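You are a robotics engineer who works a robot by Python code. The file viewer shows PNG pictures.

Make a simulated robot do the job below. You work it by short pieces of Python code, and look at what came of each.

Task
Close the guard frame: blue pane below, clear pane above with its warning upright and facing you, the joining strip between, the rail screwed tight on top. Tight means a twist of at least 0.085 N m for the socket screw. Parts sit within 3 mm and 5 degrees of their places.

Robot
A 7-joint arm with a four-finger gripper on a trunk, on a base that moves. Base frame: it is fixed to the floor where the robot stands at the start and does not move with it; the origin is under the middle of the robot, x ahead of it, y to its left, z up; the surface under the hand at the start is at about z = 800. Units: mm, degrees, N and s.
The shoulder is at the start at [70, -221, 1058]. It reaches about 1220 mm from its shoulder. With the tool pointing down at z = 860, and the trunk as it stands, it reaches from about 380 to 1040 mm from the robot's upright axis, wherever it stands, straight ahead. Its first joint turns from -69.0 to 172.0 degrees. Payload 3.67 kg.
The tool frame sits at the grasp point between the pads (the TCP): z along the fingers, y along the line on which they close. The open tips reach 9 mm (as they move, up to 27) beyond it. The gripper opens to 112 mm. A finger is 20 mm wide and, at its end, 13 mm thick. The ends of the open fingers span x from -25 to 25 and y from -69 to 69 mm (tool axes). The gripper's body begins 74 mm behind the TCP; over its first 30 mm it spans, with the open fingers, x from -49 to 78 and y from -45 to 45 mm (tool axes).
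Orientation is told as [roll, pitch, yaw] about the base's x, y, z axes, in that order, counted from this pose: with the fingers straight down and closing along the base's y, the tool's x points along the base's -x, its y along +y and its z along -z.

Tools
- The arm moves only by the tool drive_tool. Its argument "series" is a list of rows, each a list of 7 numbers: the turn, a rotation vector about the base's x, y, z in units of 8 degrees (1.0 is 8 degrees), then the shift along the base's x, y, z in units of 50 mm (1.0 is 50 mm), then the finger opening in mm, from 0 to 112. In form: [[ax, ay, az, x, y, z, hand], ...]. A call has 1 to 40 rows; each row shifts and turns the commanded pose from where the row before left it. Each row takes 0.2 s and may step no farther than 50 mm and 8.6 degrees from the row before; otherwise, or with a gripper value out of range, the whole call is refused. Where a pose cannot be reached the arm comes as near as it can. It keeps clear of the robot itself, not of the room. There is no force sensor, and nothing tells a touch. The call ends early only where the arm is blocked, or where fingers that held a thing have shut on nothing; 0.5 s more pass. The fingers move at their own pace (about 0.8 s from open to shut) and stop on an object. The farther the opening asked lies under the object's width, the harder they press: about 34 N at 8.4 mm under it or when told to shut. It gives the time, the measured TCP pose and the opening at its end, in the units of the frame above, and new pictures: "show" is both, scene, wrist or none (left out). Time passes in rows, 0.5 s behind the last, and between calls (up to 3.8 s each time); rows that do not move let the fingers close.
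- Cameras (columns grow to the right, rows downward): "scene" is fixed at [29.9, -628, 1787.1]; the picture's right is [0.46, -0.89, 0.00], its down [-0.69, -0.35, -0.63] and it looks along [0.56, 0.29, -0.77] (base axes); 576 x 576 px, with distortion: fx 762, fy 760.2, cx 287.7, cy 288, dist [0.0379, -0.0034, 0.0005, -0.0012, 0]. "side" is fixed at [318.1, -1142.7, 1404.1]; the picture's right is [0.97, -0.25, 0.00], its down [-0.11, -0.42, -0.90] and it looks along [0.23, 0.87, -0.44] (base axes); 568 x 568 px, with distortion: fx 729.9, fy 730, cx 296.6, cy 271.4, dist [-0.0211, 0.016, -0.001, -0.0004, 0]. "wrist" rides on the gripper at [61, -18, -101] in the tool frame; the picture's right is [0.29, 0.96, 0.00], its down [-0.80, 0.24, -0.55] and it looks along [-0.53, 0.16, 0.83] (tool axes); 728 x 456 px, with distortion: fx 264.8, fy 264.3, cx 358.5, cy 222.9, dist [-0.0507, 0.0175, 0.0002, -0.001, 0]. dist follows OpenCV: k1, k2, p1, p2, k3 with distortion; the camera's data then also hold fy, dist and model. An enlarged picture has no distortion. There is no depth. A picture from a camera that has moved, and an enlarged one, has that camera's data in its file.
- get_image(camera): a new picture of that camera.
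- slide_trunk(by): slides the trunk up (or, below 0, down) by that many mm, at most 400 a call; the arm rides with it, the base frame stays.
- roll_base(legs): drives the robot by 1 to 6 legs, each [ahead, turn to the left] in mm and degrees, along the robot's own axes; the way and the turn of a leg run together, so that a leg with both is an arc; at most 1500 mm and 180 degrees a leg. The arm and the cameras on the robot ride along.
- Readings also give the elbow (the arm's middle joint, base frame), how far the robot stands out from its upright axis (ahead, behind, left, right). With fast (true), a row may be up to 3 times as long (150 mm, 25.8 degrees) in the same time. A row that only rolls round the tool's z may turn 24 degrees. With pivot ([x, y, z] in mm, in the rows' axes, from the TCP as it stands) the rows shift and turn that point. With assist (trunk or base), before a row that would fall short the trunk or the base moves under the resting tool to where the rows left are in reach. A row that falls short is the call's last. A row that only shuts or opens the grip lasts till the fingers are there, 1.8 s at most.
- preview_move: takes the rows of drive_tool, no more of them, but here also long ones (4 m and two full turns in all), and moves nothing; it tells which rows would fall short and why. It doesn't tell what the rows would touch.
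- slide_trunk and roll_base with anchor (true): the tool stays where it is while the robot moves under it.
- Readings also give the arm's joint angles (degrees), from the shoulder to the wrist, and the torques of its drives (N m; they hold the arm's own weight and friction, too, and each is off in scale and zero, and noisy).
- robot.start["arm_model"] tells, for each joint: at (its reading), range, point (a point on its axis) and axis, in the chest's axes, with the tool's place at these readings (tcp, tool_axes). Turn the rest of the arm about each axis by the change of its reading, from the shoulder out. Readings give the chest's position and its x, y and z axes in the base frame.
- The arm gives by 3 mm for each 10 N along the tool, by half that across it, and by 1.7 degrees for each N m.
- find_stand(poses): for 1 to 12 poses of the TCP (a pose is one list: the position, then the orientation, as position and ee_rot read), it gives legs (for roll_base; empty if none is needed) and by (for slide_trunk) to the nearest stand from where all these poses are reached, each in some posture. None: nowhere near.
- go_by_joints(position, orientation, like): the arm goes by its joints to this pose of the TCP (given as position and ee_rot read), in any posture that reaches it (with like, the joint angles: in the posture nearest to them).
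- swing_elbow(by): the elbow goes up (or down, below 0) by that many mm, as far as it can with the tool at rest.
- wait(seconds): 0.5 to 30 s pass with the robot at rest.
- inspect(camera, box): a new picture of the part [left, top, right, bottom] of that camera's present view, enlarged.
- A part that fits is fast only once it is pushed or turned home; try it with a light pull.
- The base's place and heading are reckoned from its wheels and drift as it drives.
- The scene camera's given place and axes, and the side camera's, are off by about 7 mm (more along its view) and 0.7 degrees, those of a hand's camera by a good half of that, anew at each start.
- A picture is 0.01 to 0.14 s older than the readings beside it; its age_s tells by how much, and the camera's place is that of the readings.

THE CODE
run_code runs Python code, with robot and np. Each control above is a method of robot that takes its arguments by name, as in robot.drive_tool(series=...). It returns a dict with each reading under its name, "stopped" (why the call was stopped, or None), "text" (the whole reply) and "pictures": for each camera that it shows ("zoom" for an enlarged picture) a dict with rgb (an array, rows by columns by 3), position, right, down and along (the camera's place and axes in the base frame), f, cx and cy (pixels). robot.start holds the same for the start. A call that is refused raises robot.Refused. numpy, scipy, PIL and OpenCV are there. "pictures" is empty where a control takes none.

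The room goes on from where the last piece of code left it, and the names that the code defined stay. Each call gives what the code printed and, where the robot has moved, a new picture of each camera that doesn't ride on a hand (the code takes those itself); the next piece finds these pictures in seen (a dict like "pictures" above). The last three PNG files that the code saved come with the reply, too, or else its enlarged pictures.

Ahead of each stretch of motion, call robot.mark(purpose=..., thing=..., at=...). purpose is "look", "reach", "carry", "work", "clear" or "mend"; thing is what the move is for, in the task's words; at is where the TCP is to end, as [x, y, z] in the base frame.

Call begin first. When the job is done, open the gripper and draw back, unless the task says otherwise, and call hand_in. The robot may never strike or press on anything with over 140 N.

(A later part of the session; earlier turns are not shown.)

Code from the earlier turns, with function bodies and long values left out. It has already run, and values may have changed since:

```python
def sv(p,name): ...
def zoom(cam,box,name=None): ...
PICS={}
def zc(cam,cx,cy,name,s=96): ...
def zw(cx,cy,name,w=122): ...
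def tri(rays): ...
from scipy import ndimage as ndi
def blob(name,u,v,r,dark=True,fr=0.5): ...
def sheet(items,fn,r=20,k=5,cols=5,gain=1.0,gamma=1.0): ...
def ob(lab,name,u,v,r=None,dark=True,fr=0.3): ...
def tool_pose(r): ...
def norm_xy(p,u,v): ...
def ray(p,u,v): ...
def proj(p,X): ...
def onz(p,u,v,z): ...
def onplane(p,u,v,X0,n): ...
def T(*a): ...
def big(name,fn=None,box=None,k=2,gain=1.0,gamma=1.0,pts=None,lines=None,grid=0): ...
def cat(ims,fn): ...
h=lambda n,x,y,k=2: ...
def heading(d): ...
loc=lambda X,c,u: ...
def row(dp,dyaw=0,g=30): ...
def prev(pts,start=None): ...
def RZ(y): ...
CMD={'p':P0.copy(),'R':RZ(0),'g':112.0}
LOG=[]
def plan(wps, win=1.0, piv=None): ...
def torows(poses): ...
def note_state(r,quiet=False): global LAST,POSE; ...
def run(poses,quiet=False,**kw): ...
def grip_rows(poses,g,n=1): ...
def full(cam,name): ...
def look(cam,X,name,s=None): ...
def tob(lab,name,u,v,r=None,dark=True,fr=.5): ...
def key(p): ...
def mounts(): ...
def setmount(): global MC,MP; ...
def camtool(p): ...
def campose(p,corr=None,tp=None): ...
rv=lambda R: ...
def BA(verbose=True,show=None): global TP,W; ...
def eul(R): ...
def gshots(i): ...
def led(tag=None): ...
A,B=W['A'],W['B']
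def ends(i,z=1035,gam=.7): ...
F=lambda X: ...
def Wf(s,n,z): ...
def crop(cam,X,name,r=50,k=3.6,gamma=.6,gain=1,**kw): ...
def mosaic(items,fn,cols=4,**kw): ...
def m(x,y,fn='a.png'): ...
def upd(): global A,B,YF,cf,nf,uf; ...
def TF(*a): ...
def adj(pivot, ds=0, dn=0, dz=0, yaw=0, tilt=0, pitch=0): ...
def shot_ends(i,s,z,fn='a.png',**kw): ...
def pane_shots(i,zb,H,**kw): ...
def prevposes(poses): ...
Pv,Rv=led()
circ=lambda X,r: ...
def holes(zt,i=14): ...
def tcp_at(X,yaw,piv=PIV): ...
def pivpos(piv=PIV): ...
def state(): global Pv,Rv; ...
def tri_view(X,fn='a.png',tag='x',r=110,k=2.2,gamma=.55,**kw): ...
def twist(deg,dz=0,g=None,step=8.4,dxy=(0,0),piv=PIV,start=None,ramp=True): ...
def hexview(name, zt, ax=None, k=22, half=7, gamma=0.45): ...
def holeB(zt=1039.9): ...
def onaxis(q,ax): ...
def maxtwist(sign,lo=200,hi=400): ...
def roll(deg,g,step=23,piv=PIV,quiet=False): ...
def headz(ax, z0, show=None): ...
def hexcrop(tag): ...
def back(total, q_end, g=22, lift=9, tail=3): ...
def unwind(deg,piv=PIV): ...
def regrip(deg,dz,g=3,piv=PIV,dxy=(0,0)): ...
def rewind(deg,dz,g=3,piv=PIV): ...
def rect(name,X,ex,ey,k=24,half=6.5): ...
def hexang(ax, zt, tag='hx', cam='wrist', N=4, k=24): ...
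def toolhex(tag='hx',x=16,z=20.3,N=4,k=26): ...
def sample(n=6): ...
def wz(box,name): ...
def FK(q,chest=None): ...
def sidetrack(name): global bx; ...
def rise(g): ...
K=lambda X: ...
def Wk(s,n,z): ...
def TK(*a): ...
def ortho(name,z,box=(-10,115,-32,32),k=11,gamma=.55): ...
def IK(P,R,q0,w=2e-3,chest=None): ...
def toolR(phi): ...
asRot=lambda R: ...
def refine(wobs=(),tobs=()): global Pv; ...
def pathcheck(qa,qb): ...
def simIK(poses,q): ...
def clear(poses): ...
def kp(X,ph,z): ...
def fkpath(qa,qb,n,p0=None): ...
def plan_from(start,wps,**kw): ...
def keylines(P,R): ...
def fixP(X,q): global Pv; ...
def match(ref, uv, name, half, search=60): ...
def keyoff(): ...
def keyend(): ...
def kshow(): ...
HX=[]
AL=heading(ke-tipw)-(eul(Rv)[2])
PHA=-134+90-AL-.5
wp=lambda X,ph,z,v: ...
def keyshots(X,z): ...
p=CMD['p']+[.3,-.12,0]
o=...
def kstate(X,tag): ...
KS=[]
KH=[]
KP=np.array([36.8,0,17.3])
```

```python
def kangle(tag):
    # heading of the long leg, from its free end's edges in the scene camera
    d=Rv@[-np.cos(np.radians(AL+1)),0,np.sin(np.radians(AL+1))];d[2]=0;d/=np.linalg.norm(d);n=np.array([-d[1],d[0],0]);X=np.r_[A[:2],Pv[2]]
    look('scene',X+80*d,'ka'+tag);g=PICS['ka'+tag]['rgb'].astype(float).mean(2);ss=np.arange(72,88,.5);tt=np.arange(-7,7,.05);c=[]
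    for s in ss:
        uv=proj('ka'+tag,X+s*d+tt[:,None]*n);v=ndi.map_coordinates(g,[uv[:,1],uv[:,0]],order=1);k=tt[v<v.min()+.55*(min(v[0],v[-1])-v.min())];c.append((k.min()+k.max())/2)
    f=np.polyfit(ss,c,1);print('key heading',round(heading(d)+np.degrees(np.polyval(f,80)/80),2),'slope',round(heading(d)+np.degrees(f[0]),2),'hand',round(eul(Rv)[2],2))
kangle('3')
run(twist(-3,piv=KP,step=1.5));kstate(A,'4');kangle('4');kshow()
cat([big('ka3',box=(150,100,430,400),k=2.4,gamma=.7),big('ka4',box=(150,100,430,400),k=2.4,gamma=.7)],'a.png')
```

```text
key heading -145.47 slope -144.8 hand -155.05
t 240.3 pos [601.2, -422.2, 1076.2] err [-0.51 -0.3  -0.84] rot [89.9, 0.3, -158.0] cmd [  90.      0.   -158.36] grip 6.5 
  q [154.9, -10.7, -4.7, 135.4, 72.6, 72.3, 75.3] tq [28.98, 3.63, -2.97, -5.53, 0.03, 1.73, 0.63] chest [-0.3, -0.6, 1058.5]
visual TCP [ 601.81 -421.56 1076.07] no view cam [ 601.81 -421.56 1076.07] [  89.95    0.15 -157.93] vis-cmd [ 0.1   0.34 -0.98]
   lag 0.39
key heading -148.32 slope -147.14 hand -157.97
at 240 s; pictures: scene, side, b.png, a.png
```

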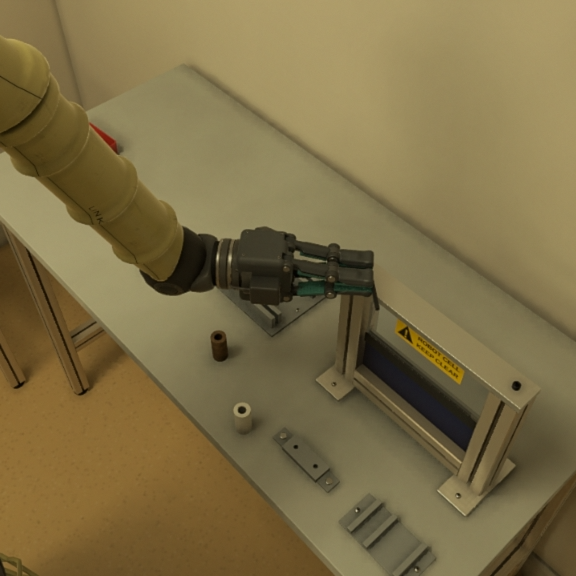

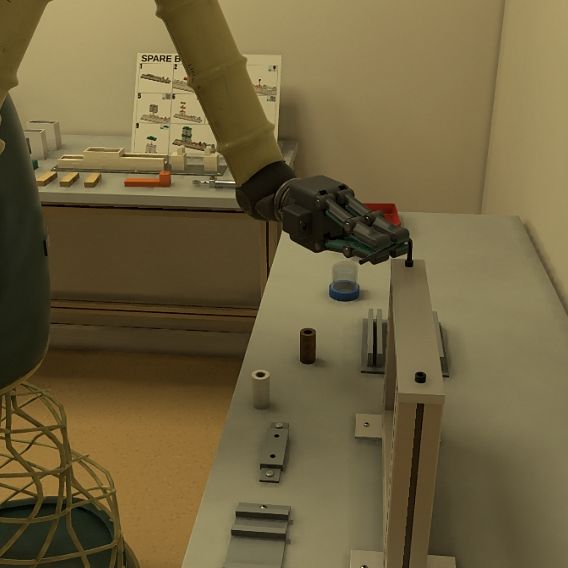

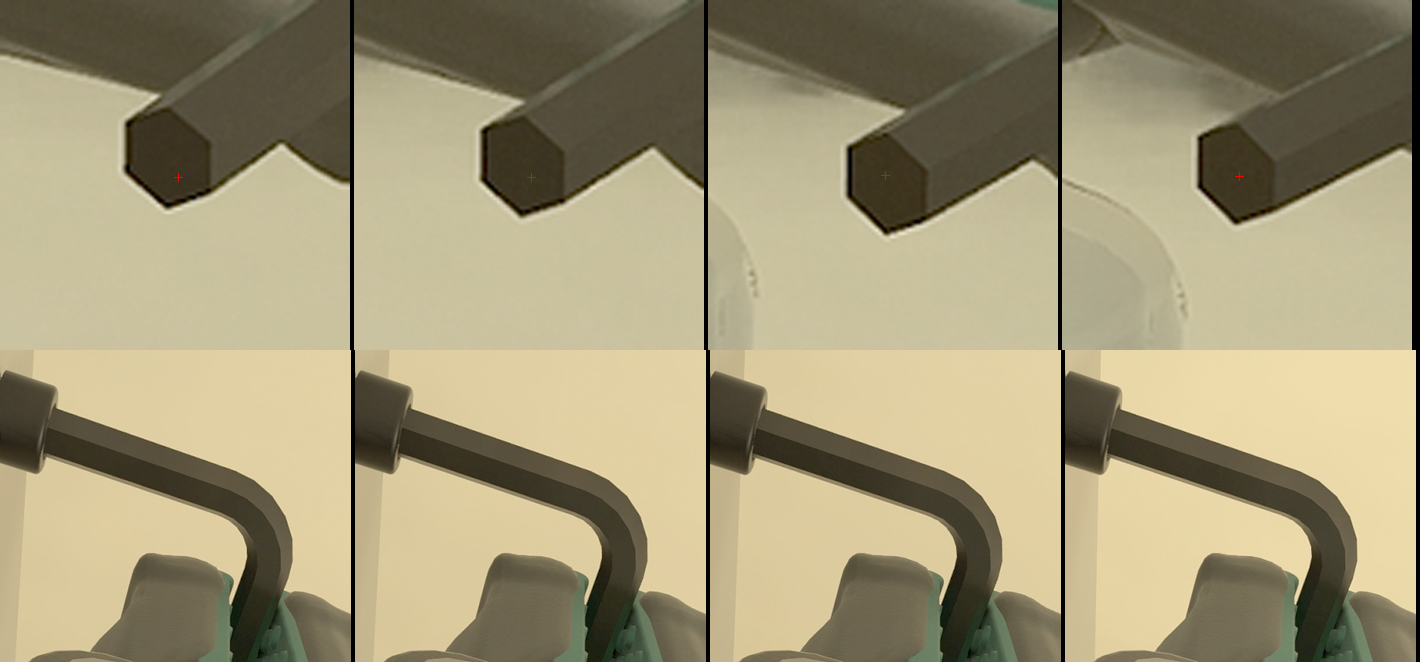

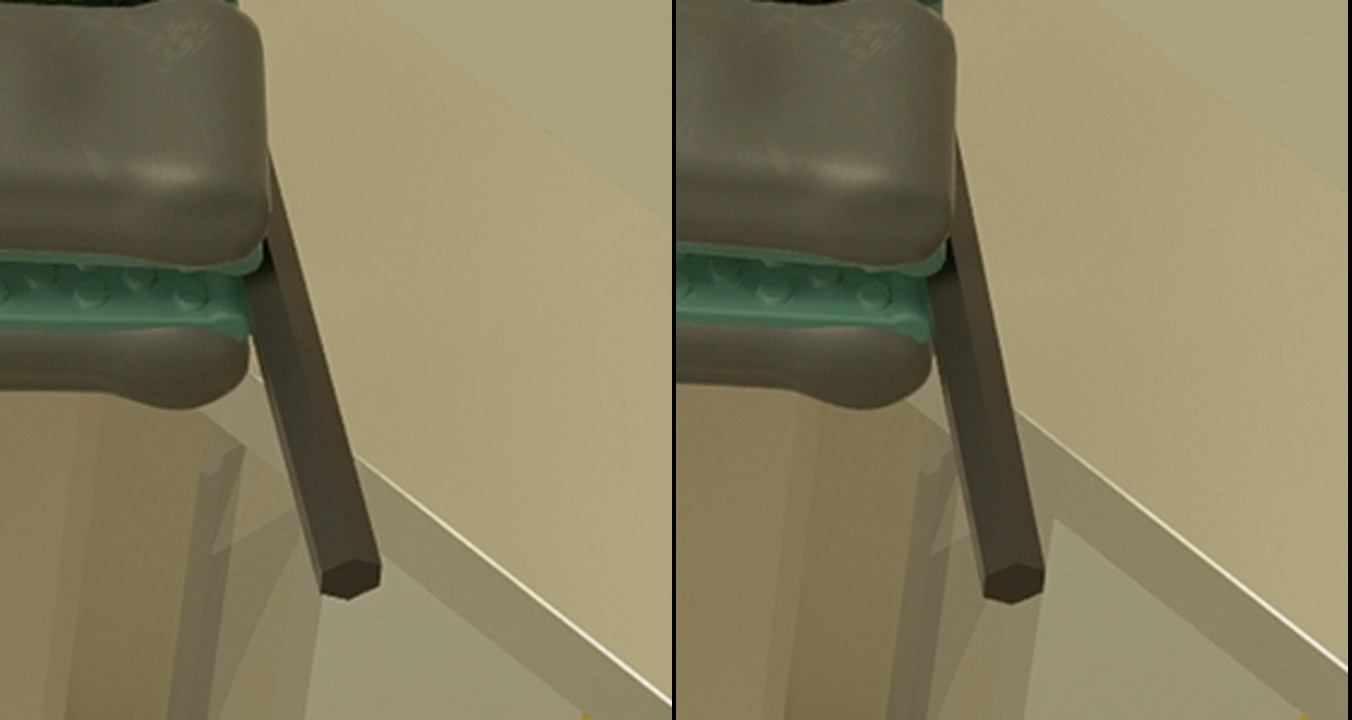

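```python
def kangle(tag):
    d=Rv@[-np.cos(np.radians(AL+1)),0,np.sin(np.radians(AL+1))];d[2]=0;d/=np.linalg.norm(d);n=np.array([-d[1],d[0],0]);X=np.r_[A[:2],1075.6]
    look('scene',X+80*d,'ka'+tag);g=PICS['ka'+tag]['rgb'].astype(float).mean(2);ss=np.arange(72,88,.5);tt=np.arange(-7,7,.05);c=[]
    for s in ss:
        uv=proj('ka'+tag,X+s*d+tt[:,None]*n);v=ndi.map_coordinates(g,[uv[:,1],uv[:,0]],order=1);k=tt[v<v.min()+.55*(min(v[0],v[-1])-v.min())];c.append((k.min()+k.max())/2)
    f=np.polyfit(ss,c,1);hd=heading(d)+np.degrees(np.polyval(f,80)/80);print('key heading',round(hd,2),'slope',round(heading(d)+np.degrees(f[0]),2),'hand',round(eul(Rv)[2],2));return hd
h0=kangle('4')
for i in range(5,9):
    run(twist(-3,piv=KP,step=1.5));kstate(A,str(i));h1=kangle(str(i))
    if h0-h1<2.0: break
    h0=h1
kshow();cat([big('ka4',box=(150,100,430,400),k=2.4,gamma=.7),big(f'ka{i}',box=(150,100,430,400),k=2.4,gamma=.7)],'a.png')
```

```text
key heading -148.26 slope -147.06 hand -157.97
t 240.9 pos [601.6, -420.5, 1074.7] err [-0.3  -0.72 -2.34] rot [89.8, -0.2, -161.0] cmd [  90.      0.   -161.36] grip 6.5 
  q [154.7, -7.6, -2.3, 134.1, 75.6, 76.5, 72.1] tq [31.44, 1.85, -3.11, -8.33, -0.41, 2.47, 0.68] chest [0.8, -0.4, 1056.8]
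visual TCP [ 601.   -420.85 1075.05] no view cam [ 601.   -420.85 1075.05] [  89.89   -0.12 -160.85] vis-cmd [-0.9  -1.07 -2.  ]
   lag 0.44
key heading -151.16 slope -150.27 hand -160.92
t 241.6 pos [603.5, -418.0, 1076.1] err [ 1.3  -0.33 -0.94] rot [90.0, -0.2, -164.0] cmd [  90.      0.   -164.36] grip 6.5 
  q [154.1, -7.9, -1.9, 132.5, 79.3, 77.4, 70.4] tq [32.23, 2.34, -2.34, -7.81, -0.96, 1.96, 0.72] chest [0.6, 0.1, 1057.0]
visual TCP [ 602.43 -418.77 1076.51] no view cam [ 602.43 -418.77 1076.51] [  89.97   -0.33 -163.81] vis-cmd [ 0.23 -1.1  -0.54]
   lag 0.45
key heading -153.65 slope -152.39 hand -163.9
t 242.2 pos [602.6, -415.1, 1075.0] err [-0.01  0.48 -2.04] rot [90.0, -0.2, -166.7] cmd [  90.      0.   -167.36] grip 6.5 
  q [153.4, -8.2, -1.6, 131.0, 82.6, 78.5, 69.1] tq [31.43, 3.26, -3.09, -7.52, -0.61, 1.67, 0.6] chest [0.6, 0.1, 1057.0]
visual TCP [ 601.82 -417.39 1075.39] no view cam [ 601.82 -417.39 1075.39] [  90.11   -0.26 -166.63] vis-cmd [-0.78 -1.8  -1.65]
   lag 0.69
key heading -155.92 slope -155.52 hand -166.67
t 242.9 pos [602.7, -414.5, 1076.3] err [-0.42 -0.98 -0.74] rot [89.9, 0.1, -169.8] cmd [  90.      0.   -170.36] grip 6.5 
  q [152.7, -8.4, -1.3, 129.3, 86.3, 79.7, 67.6] tq [32.24, 4.02, -2.4, -7.14, -0.49, 1.74, 0.6] chest [0.4, -0.1, 1057.0]
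visual TCP [ 602.48 -415.13 1075.56] no view cam [ 602.48 -415.13 1075.56] [  89.97    0.   -169.87] vis-cmd [-0.65 -1.61 -1.49]
   lag 0.52
key heading -158.78 slope -158.64 hand -169.83
at 243 s; pictures: scene, side, b.png, a.png
```

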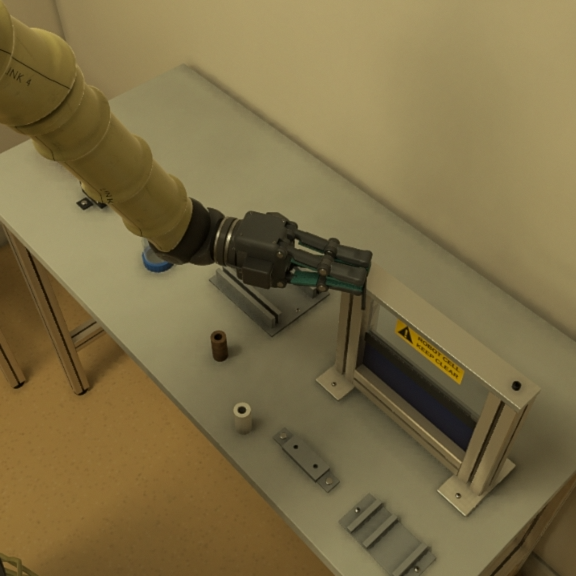

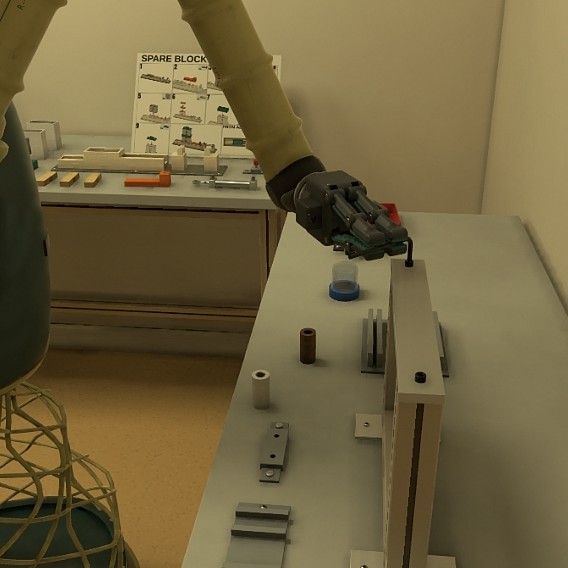

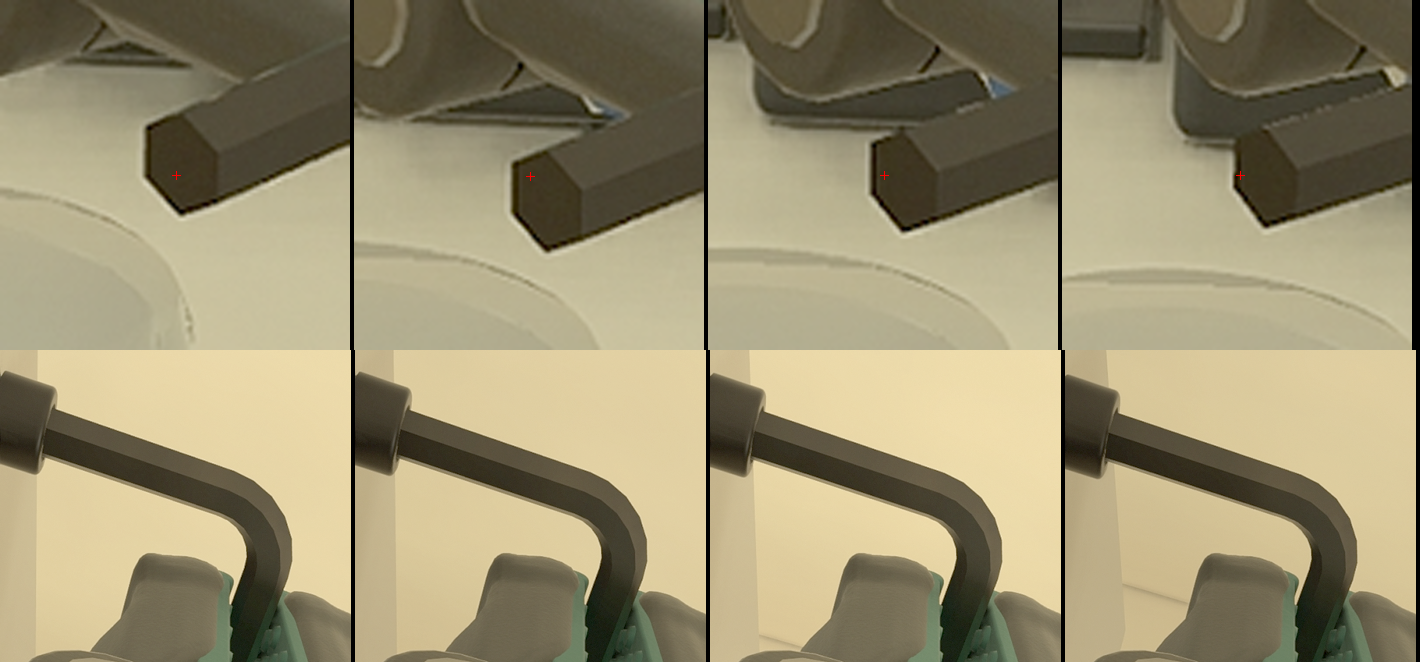

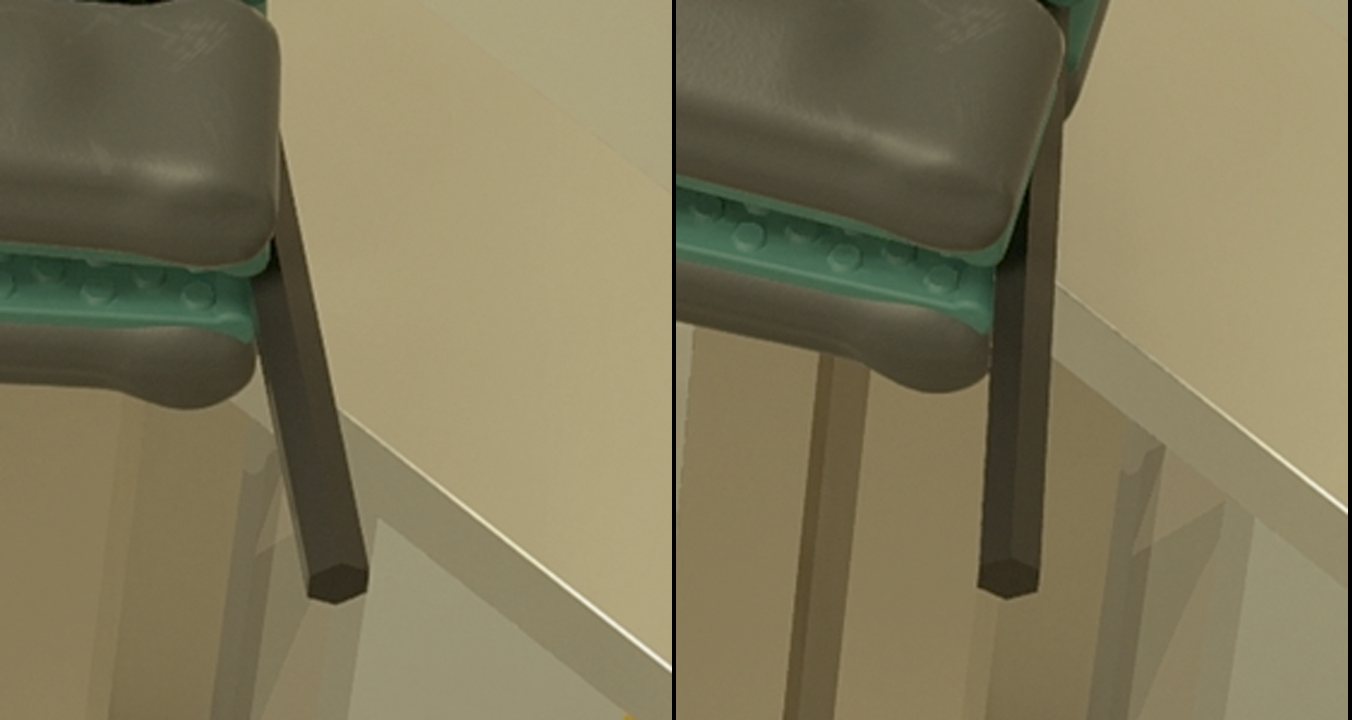

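```python
import inspect as _i
print(LAST.keys());print(LAST['text'])
print(robot.start['arm_model'])
r=robot.get_image(camera='wrist');print(r.keys());print(r['text'])
```

```text
dict_keys(['stopped', 'text', 'time', 'position', 'ee_rot', 'grip_width', 'joint angles', 'joint torques', 'elbow', "joints allow a turn about the tool's z of", 'trunk travel left (down, up)', 'robot x, y, heading', 'stands out', 'chest position', 'chest axes', 'pictures'])
time: 242.9
position: [602.7, -414.5, 1076.3]
ee_rot: [89.9, 0.1, -169.8]
grip_width: 6.5
joint angles: [152.7, -8.4, -1.3, 129.3, 86.3, 79.7, 67.6]
joint torques: [32.24, 4.02, -2.4, -7.14, -0.49, 1.74, 0.6]
elbow: [340.6, -148.5, 1497.7]
joints allow a turn about the tool's z of: [100.0, -240.0]
trunk travel left (down, up): [-506.0, 334.0]
robot x, y, heading: [-3.5, -1.3, 0.0]
stands out: [669.0, 280.0, 300.0, 445.0]
chest position: [0.4, -0.1, 1057.0]
chest axes: [[1.0, -0.0002, -0.0001], [0.0002, 1.0, 0.0006], [0.0001, -0.0006, 1.0]]
{'at': [169.6, -4.67, -30.59, 104.79, 9.94, -68.83, -33.25], 'range': [[-66.0, 170.0], [-23.0, 147.0], [-147.0, 147.0], [2.0, 144.0], [-164.0, 164.0], [-115.0, 115.0], [-172.0, 172.0]], 'point': [[69.9, -135.8, 0.1], [69.9, -221.1, 0.2], [97.9, -208.4, 153.1], [194.6, -197.2, 505.7], [328.8, -277.6, 483.9], [583.3, -444.5, 366.1], [583.3, -444.5, 311.1]], 'axis': [[0.0, -1.0, 0.0003], [0.9836, -0.0001, -0.1805], [0.1799, 0.0817, 0.9803], [0.488, 0.8579, -0.1611], [0.78, -0.5114, -0.3608], [-0.5482, -0.8363, 0.0002], [0.0002, -0.0003, -1.0]], 'slides': [False, False, False, False, False, False, False], 'tcp': [583.4, -444.5, 144.6], 'tool_axes': [[-1.0, 0.0, -0.0002], [0.0, 1.0, -0.0003], [0.0002, -0.0003, -1.0]]}
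dict_keys(['stopped', 'text', 'taken', 'pictures'])
taken
at 243 s; pictures: none, as the robot has not moved
```

```python
np.set_printoptions(linewidth=200,suppress=True,precision=2)
for c,r in LOG[-24:]:
    e=c['R'].as_euler('xyz',degrees=True)
    P,Rt,J,pts=FK(np.array(r['joint angles']))
    print(r['time'],'cmd',np.round(c['p'],1),round(e[2],2),'err',np.round(np.array(r['position'])-c['p'],1),'rot err',np.round(np.array(r['ee_rot'])-e,2),'g',r['grip_width'],'tq',r['joint torques'][3:],'az',np.round(J[5,3:],2),'q',r['joint angles'][4:])
```

```text
214.8 cmd [ 404.2 -577.3  851.2] 69.72 err [-1.8  0.9 -4.3] rot err [ 0.1  -0.1  -0.32] g 19.5 tq [-8.35, -0.02, 0.22, 0.51] az [ 0.14 -0.91 -0.12 -0.99] q [-2.8, -26.6, -116.2]
216.2 cmd [ 404.7 -577.7  838.2] 69.97 err [-0.9  0.9 -2.1] rot err [ 0.1  -0.   -0.27] g 6.5 tq [-7.88, 0.12, 0.25, 0.54] az [ 0.14 -0.92 -0.12 -0.99] q [-3.3, -25.7, -116.4]
217.7 cmd [ 404.7 -577.7  878.2] 69.97 err [-0.7 -0.3 -0.1] rot err [ 0.1  -0.1  -0.27] g 6.5 tq [-8.23, -0.09, 0.02, 0.48] az [ 0.13 -0.89 -0.12 -0.99] q [-0.6, -30.4, -118.3]
225.4 cmd [ 541.  -685.1 1090.5] -91.5 err [-0.7  0.8 -1.8] rot err [-0.   0.3  0. ] g 6.5 tq [-9.67, 0.8, 1.87, 0.44] az [-0.27 -0.86  0.51 -0.  ] q [-57.4, 89.3, 120.9]
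226.4 cmd [ 540.4 -685.4 1082.1] -91.5 err [-0.3  0.3 -1.8] rot err [-0.   0.2  0.1] g 6.5 tq [-8.98, 0.62, 2.0, 0.62] az [-0.26 -0.87  0.5   0.  ] q [-57.2, 89.7, 120.0]
227.0 cmd [ 540.5 -685.7 1080.5] -91.5 err [ 0.3  0.2 -2.2] rot err [-0.   0.2  0.1] g 6.5 tq [-9.04, 0.71, 1.86, 0.44] az [-0.26 -0.87  0.49 -0.  ] q [-57.2, 89.7, 119.9]
227.6 cmd [ 540.7 -685.6 1078.1] -91.5 err [ 0.5 -0.5 -0.6] rot err [-0.   0.4  0.1] g 6.5 tq [-9.47, 0.7, 1.61, 0.51] az [-0.26 -0.87  0.49  0.  ] q [-57.2, 89.8, 119.8]
228.3 cmd [ 540.9 -685.4 1075.9] -91.5 err [-0.3  0.1 -0.2] rot err [-0.1  0.3  0. ] g 6.5 tq [-8.0, 0.46, 1.85, 0.6] az [-0.26 -0.87  0.49  0.  ] q [-57.1, 89.9, 119.4]
229.1 cmd [ 537.8 -683.6 1075.9] -96.5 err [-0.7 -0.2 -0.4] rot err [-0.2  0.1  0. ] g 6.5 tq [-7.95, 0.07, 1.41, 0.51] az [-0.28 -0.88  0.48 -0.  ] q [-51.6, 88.1, 118.4]
229.7 cmd [ 534.9 -681.5 1075.9] -101.5 err [-0.3  0.3 -0.2] rot err [0.4 0.1 0.5] g 6.5 tq [-6.37, -0.09, 1.44, 0.6] az [-0.27 -0.89  0.45  0.01] q [-46.4, 86.6, 116.9]
231.0 cmd [ 535.7 -682.2 1091.9] -100.0 err [-0.9 -0.9 -2. ] rot err [-0.2  0.2  0.2] g 6.5 tq [-9.07, 0.82, 1.75, 0.56] az [-0.27 -0.87  0.48 -0.  ] q [-48.7, 85.5, 119.0]
234.3 cmd [ 601.9 -431.5 1084.8] -144.36 err [ 0.   0.1 -0.7] rot err [ 0.   -0.    0.16] g 6.5 tq [-7.53, -0.41, 1.99, 0.49] az [-0.2  -0.93 -0.11  0.  ] q [52.1, 69.8, 83.8]
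235.3 cmd [ 602.1 -431.1 1081.3] -144.36 err [ 0.9  0.8 -1.6] rot err [ 0.1  -0.    0.16] g 6.5 tq [-8.19, -0.25, 1.91, 0.61] az [-0.2  -0.93 -0.1   0.  ] q [52.2, 70.1, 84.2]
236.0 cmd [ 602.  -431.7 1080.8] -144.36 err [-0.2 -0.4 -1.8] rot err [ 0.1  -0.    0.16] g 6.5 tq [-7.19, -0.32, 1.92, 0.72] az [-0.2  -0.94 -0.1   0.  ] q [52.1, 70.2, 84.3]
236.8 cmd [ 602.3 -431.8 1078.2] -144.36 err [-0.3  0.4 -2.5] rot err [ 0.   -0.    0.26] g 6.5 tq [-7.35, -0.28, 1.72, 0.61] az [-0.2  -0.94 -0.1   0.  ] q [52.0, 70.5, 84.6]
237.3 cmd [ 602.3 -431.8 1077. ] -144.36 err [-0.6  0.7 -1.4] rot err [ 0.1  -0.    0.16] g 6.5 tq [-6.63, -0.2, 1.95, 0.53] az [-0.2  -0.94 -0.1   0.  ] q [52.1, 70.6, 84.6]
238.1 cmd [ 601.8 -427.9 1077. ] -149.86 err [-0.9 -1.  -2. ] rot err [0.   0.3  0.06] g 6.5 tq [-6.64, -0.48, 1.54, 0.56] az [-0.22 -0.93 -0.15  0.  ] q [60.7, 70.1, 81.4]
238.7 cmd [ 601.7 -425.8 1077. ] -152.86 err [-0.8  0.  -1.2] rot err [ 0.   -0.1   0.46] g 6.5 tq [-6.3, 0.07, 1.41, 0.39] az [-0.2  -0.93 -0.2   0.  ] q [64.6, 71.6, 78.7]
239.4 cmd [ 601.6 -424.  1077. ] -155.36 err [ 0.3 -0.7 -1.8] rot err [ 0.   -0.    0.26] g 6.5 tq [-5.63, -0.19, 1.71, 0.68] az [-0.2  -0.93 -0.22 -0.  ] q [68.5, 71.9, 77.0]
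240.3 cmd [ 601.7 -421.9 1077. ] -158.36 err [-0.5 -0.3 -0.8] rot err [-0.1   0.3   0.36] g 6.5 tq [-5.53, 0.03, 1.73, 0.63] az [-0.2  -0.92 -0.26 -0.  ] q [72.6, 72.3, 75.3]
240.9 cmd [ 601.9 -419.8 1077. ] -161.36 err [-0.3 -0.7 -2.3] rot err [-0.2  -0.2   0.36] g 6.5 tq [-8.33, -0.41, 2.47, 0.68] az [-0.14 -0.93 -0.3  -0.  ] q [75.6, 76.5, 72.1]
241.6 cmd [ 602.2 -417.7 1077. ] -164.36 err [ 1.3 -0.3 -0.9] rot err [ 0.   -0.2   0.36] g 6.5 tq [-7.81, -0.96, 1.96, 0.72] az [-0.14 -0.92 -0.33 -0.  ] q [79.3, 77.4, 70.4]
242.2 cmd [ 602.6 -415.6 1077. ] -167.36 err [-0.   0.5 -2. ] rot err [ 0.   -0.2   0.66] g 6.5 tq [-7.52, -0.61, 1.67, 0.6] az [-0.14 -0.92 -0.36  0.  ] q [82.6, 78.5, 69.1]
242.9 cmd [ 603.1 -413.5 1077. ] -170.36 err [-0.4 -1.  -0.7] rot err [-0.1   0.1   0.56] g 6.5 tq [-7.14, -0.49, 1.74, 0.6] az [-0.14 -0.91 -0.38  0.  ] q [86.3, 79.7, 67.6]
at 243 s; pictures: none, as the robot has not moved
```

```python
ps=twist(-80,piv=KP,step=5);prevposes(ps);clear(ps)
kstate(A,'r0');kangle('r0');kshow();keyshots(A,1049)
```

```text
would fall short: row 16 (row 16: the arm would meet the robot's body; short by 3.0 mm and 3.0 degrees; the last pose is in reach with the trunk moved by -50.0 mm; with assist the robot looks for a place from which the rows are in reach)
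clearance [0.0, 0.0, 0.0, 0.0, 0.0, 0.0, 0.0, 0.0, 0.0, 0.0, 0.0, 0.0, 0.0, 0.0, 0.0, 0.0] lowest 1032.0439878293519
visual TCP [ 602.48 -415.13 1075.56] no view cam [ 602.48 -415.13 1075.56] [  89.97    0.   -169.87] vis-cmd [-0.65 -1.61 -1.49]
   lag 0.52
key heading -158.78 slope -158.64 hand -169.83
at 243 s; pictures: scene, side, b.png, a.png
```

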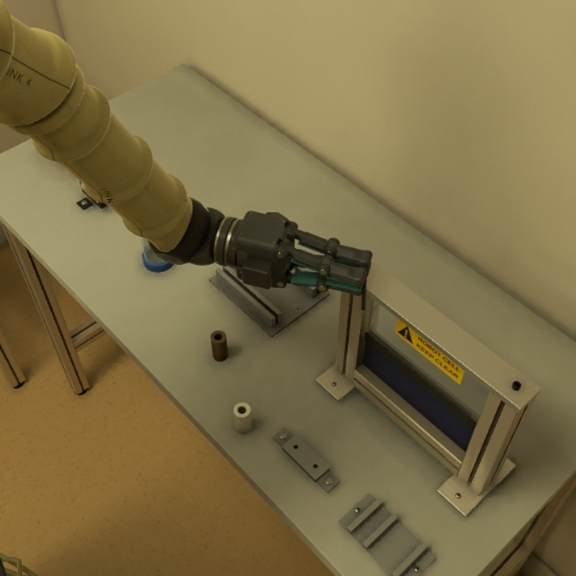

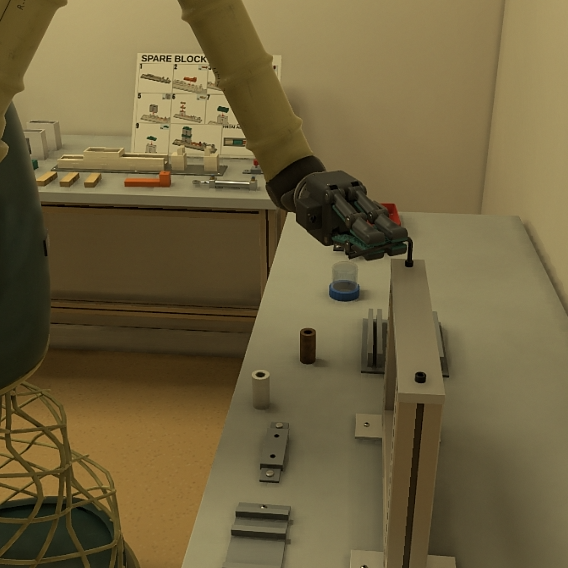

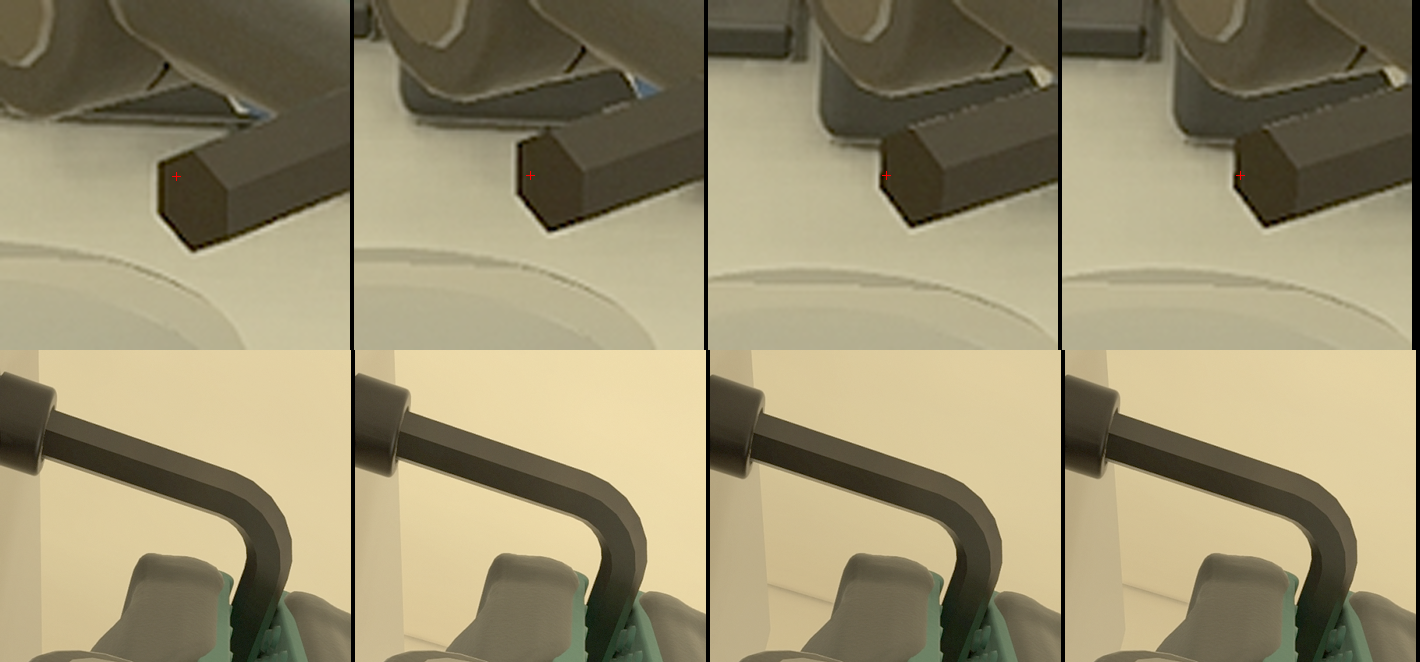

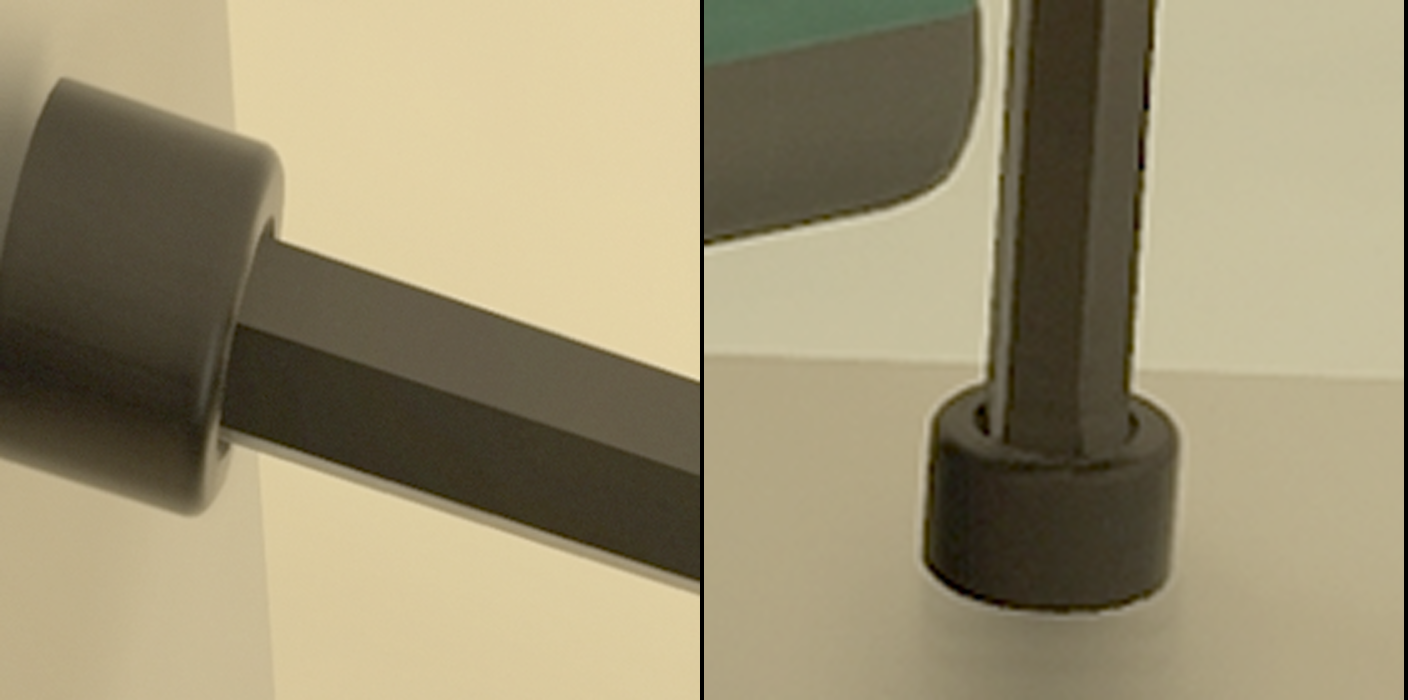

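```python
ps=twist(-6,piv=KP,step=3)
robot.mark(purpose='work',thing='first socket screw',at=[round(float(x)) for x in ps[-1][0]])
run(ps);kstate(A,'r1');kangle('r1');kshow();keyshots(A,1049)
```

```text
t 243.6 pos [605.8, -412.1, 1074.8] err [ 1.32 -2.62 -2.24] rot [89.9, 0.1, -176.0] cmd [  90.      0.   -176.36] grip 6.5 
  q [151.3, -8.6, -1.1, 126.0, 92.7, 82.3, 64.9] tq [32.7, 3.24, -1.6, -6.48, -0.37, 1.45, 0.59] chest [0.7, -0.5, 1056.9]
visual TCP [ 605.86 -412.08 1075.28] no view cam [ 605.86 -412.08 1075.28] [  89.91    0.06 -175.89] vis-cmd [ 1.38 -2.6  -1.76]
   lag 0.42
key heading -161.95 slope -161.18 hand -175.94
at 244 s; pictures: scene, side, b.png, a.png
```

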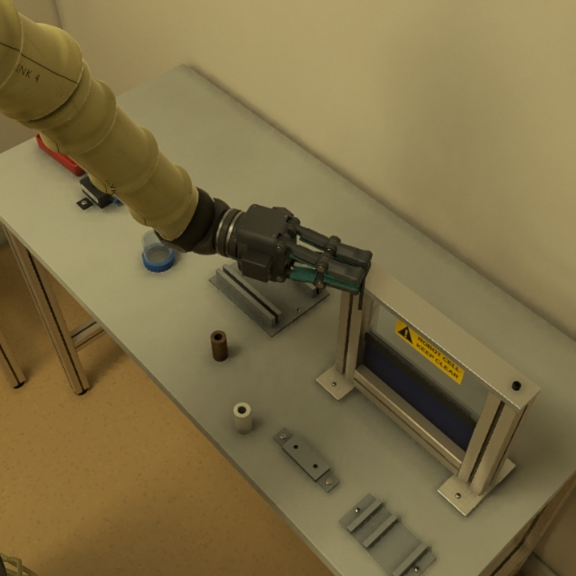

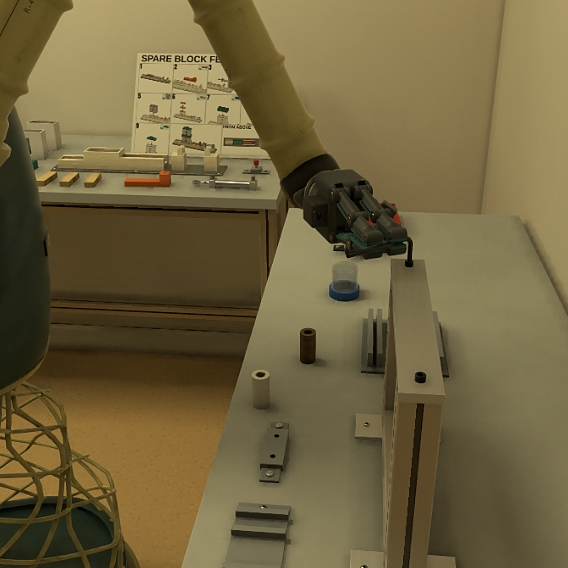

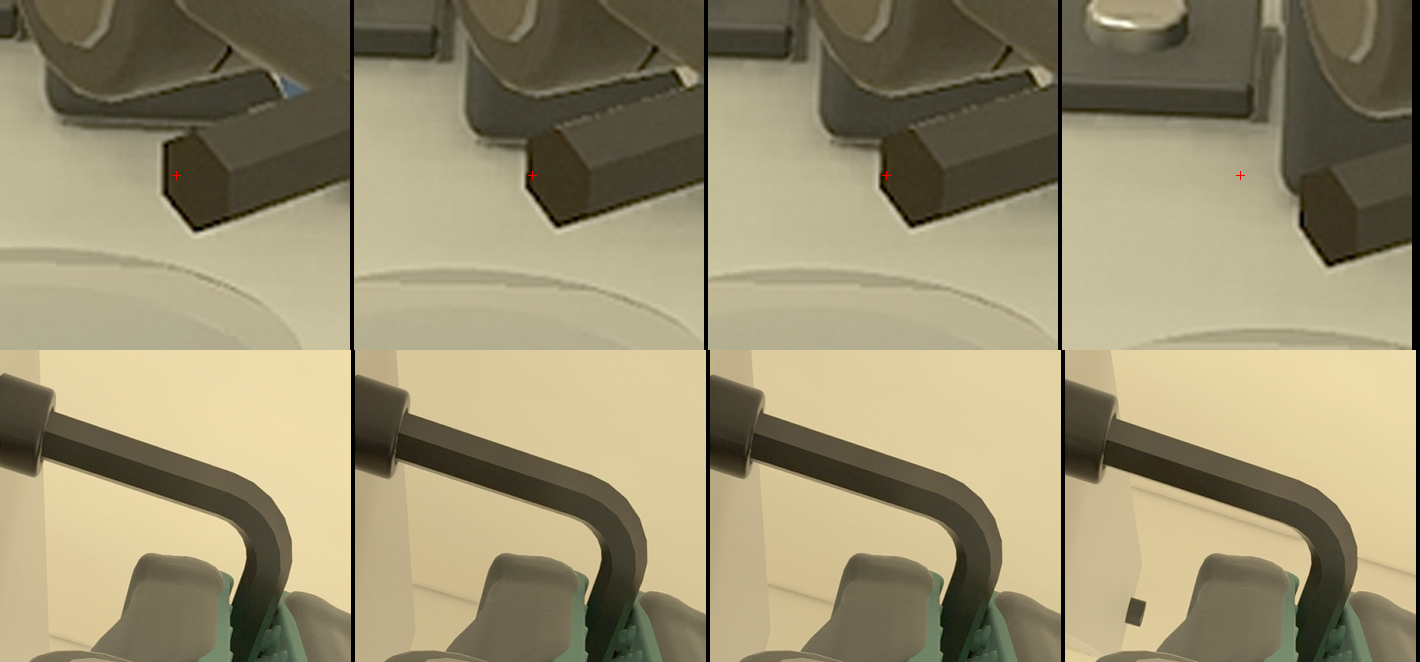

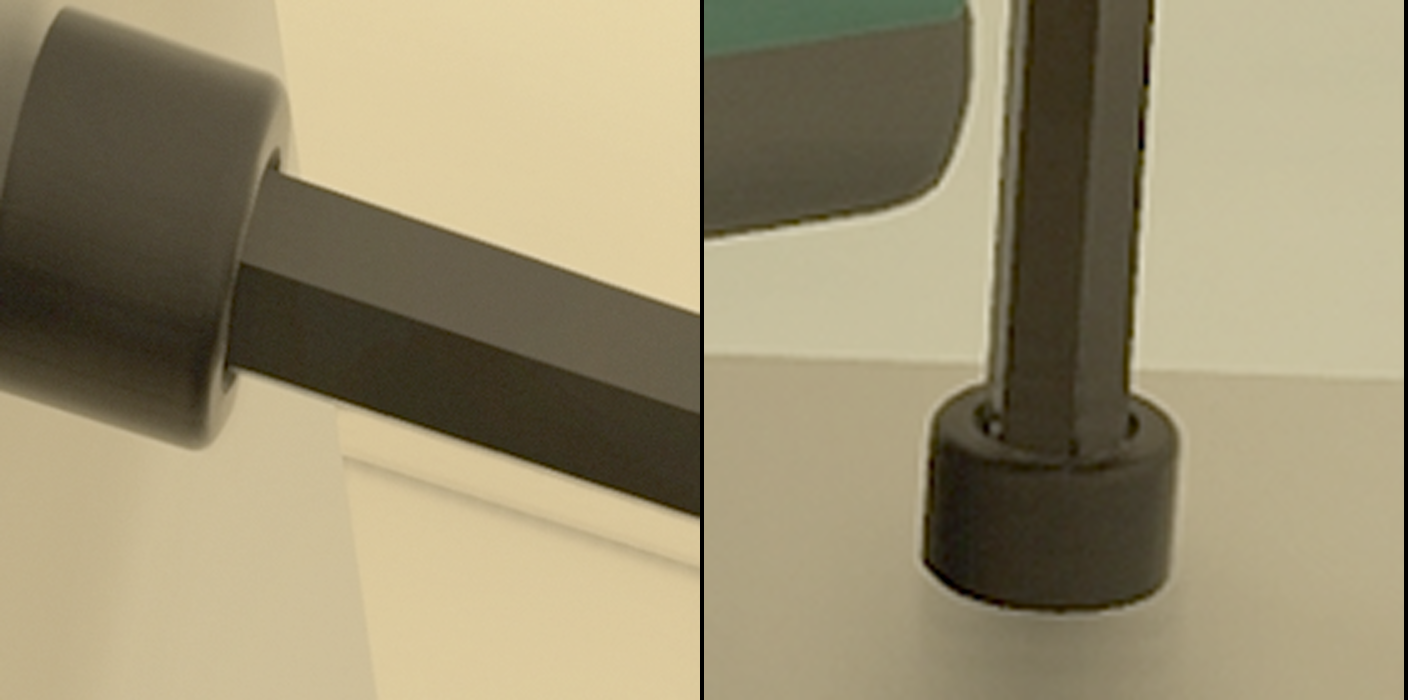

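```python
AL=14.3
KP=Rv.T@(np.r_[A[:2],Pv[2]]-Pv);KP[1]=0;print(KP)
ps=twist(1.5,piv=KP)
p,R,g=ps[-1]
ps+=[(p+[0,0,dz],R,g) for dz in (2.5,7,16)]
robot.mark(purpose='clear',thing='first socket screw',at=[round(float(x)) for x in ps[-1][0]])
run(ps);state();keyshots(A,1055)
HX.clear()
hexang(A,1045.9,cam='side');hexang(A,1045.9,cam='scene');hexang(B,1045.97,cam='side');hexang(B,1045.97,cam='scene');cat(HX,'b.png')
print(headz(A,1046),headz(B,1046))
```

```text
[34.99  0.   14.84]
t 244.6 pos [606.0, -412.2, 1078.6] err [  1.84  -1.78 -14.44] rot [88.2, -2.3, -174.8] cmd [  90.      0.   -174.86] grip 6.9 
  q [152.9, -8.0, -0.6, 126.6, 92.1, 81.0, 61.7] tq [54.28, -3.48, -8.98, -18.37, -3.87, 10.26, 1.61] chest [2.2, -2.4, 1056.0]
visual TCP [ 605.56 -411.45 1079.06] no view cam [ 605.56 -411.45 1079.06] [  88.3    -2.4  -174.61] vis-cmd [  1.4   -1.03 -13.99]
hex 4.0 r 2.65 off 0.62 -0.14 rel to hand 58.7
hex 38.0 r 2.55 off -1.28 1.7 rel to hand 32.7
hex 37.5 r 2.5 off -0.1 -0.28 rel to hand 32.2
hex 38.0 r 2.5 off -0.14 -0.06 rel to hand 32.7
1049.0520184576403 1045.965761357135
at 245 s; pictures: scene, side, a.png, b.png
```

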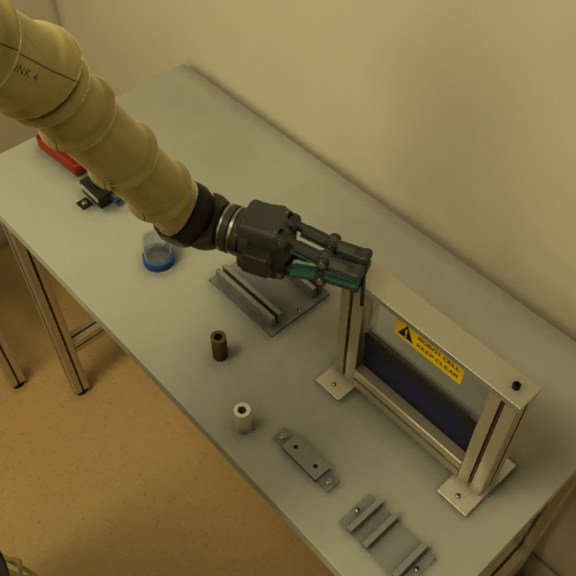

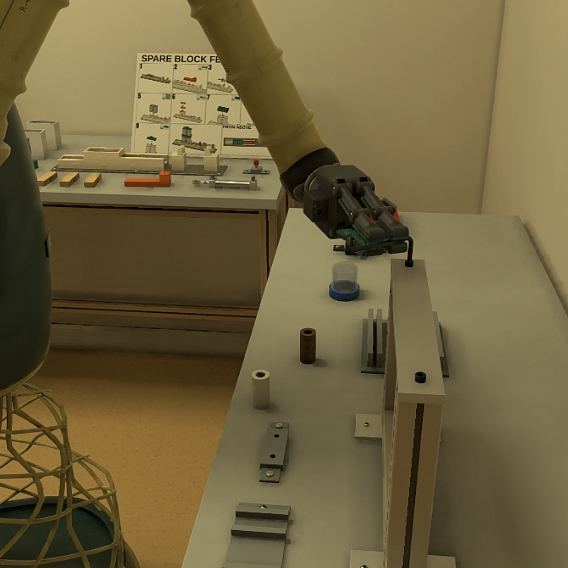

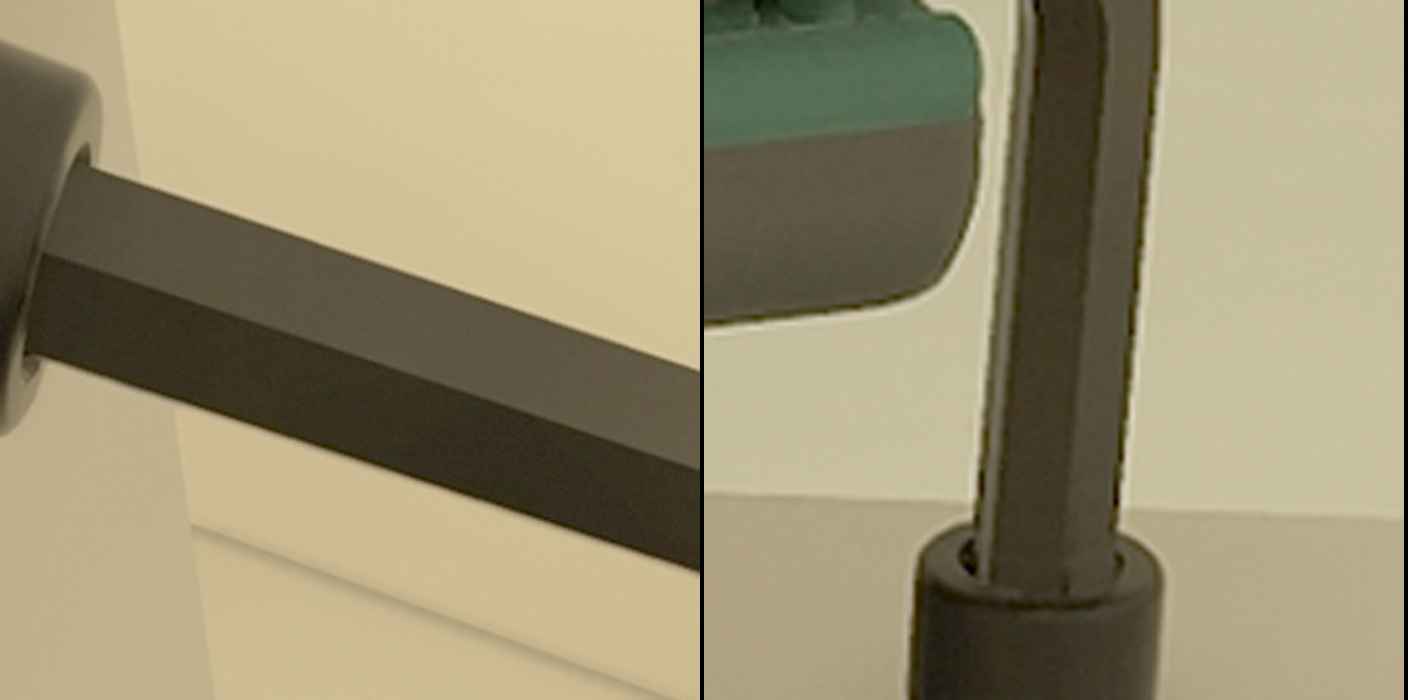

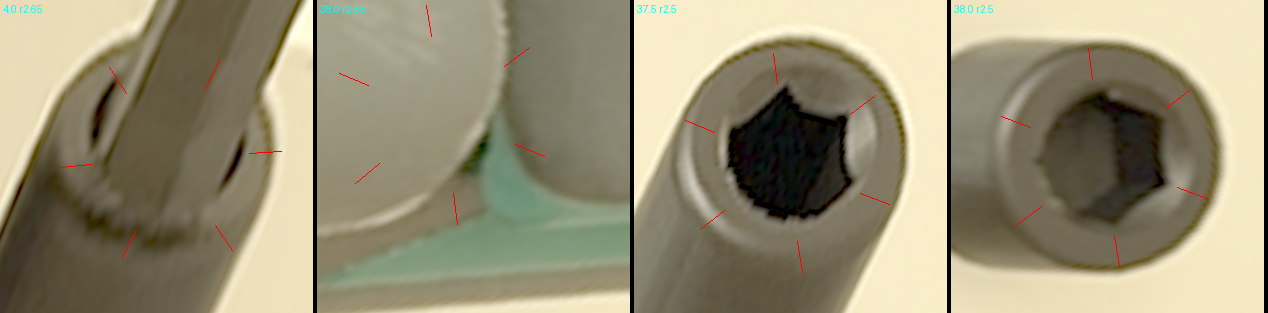

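```python
p,R,g=CMD['p'].copy(),CMD['R'],0
ps=[(p+[-.4,.3,-8],R,g),(p+[-.8,.6,-15],R,g)]
robot.mark(purpose='mend',thing='hex key',at=[round(float(x)) for x in ps[-1][0]])
run(ps);kstate(A,'r2');kangle('r2');kshow();keyshots(A,1052)
```

```text
t 245.4 pos [603.9, -411.1, 1077.3] err [ 0.54 -1.28 -0.74] rot [89.9, 0.1, -175.0] cmd [  90.      0.   -174.86] grip 6.4 
  q [151.5, -8.6, -1.0, 126.6, 91.9, 81.9, 65.3] tq [34.96, 1.84, -2.23, -8.61, -0.63, 2.33, 0.5] chest [1.0, -0.5, 1058.4]
visual TCP [ 604.67 -412.63 1076.55] no view cam [ 604.67 -412.63 1076.55] [  89.92    0.01 -174.96] vis-cmd [ 1.32 -2.81 -1.49]
   lag -0.12
key heading -160.91 slope -159.52 hand -174.98
at 245 s; pictures: scene, side, b.png, a.png
```

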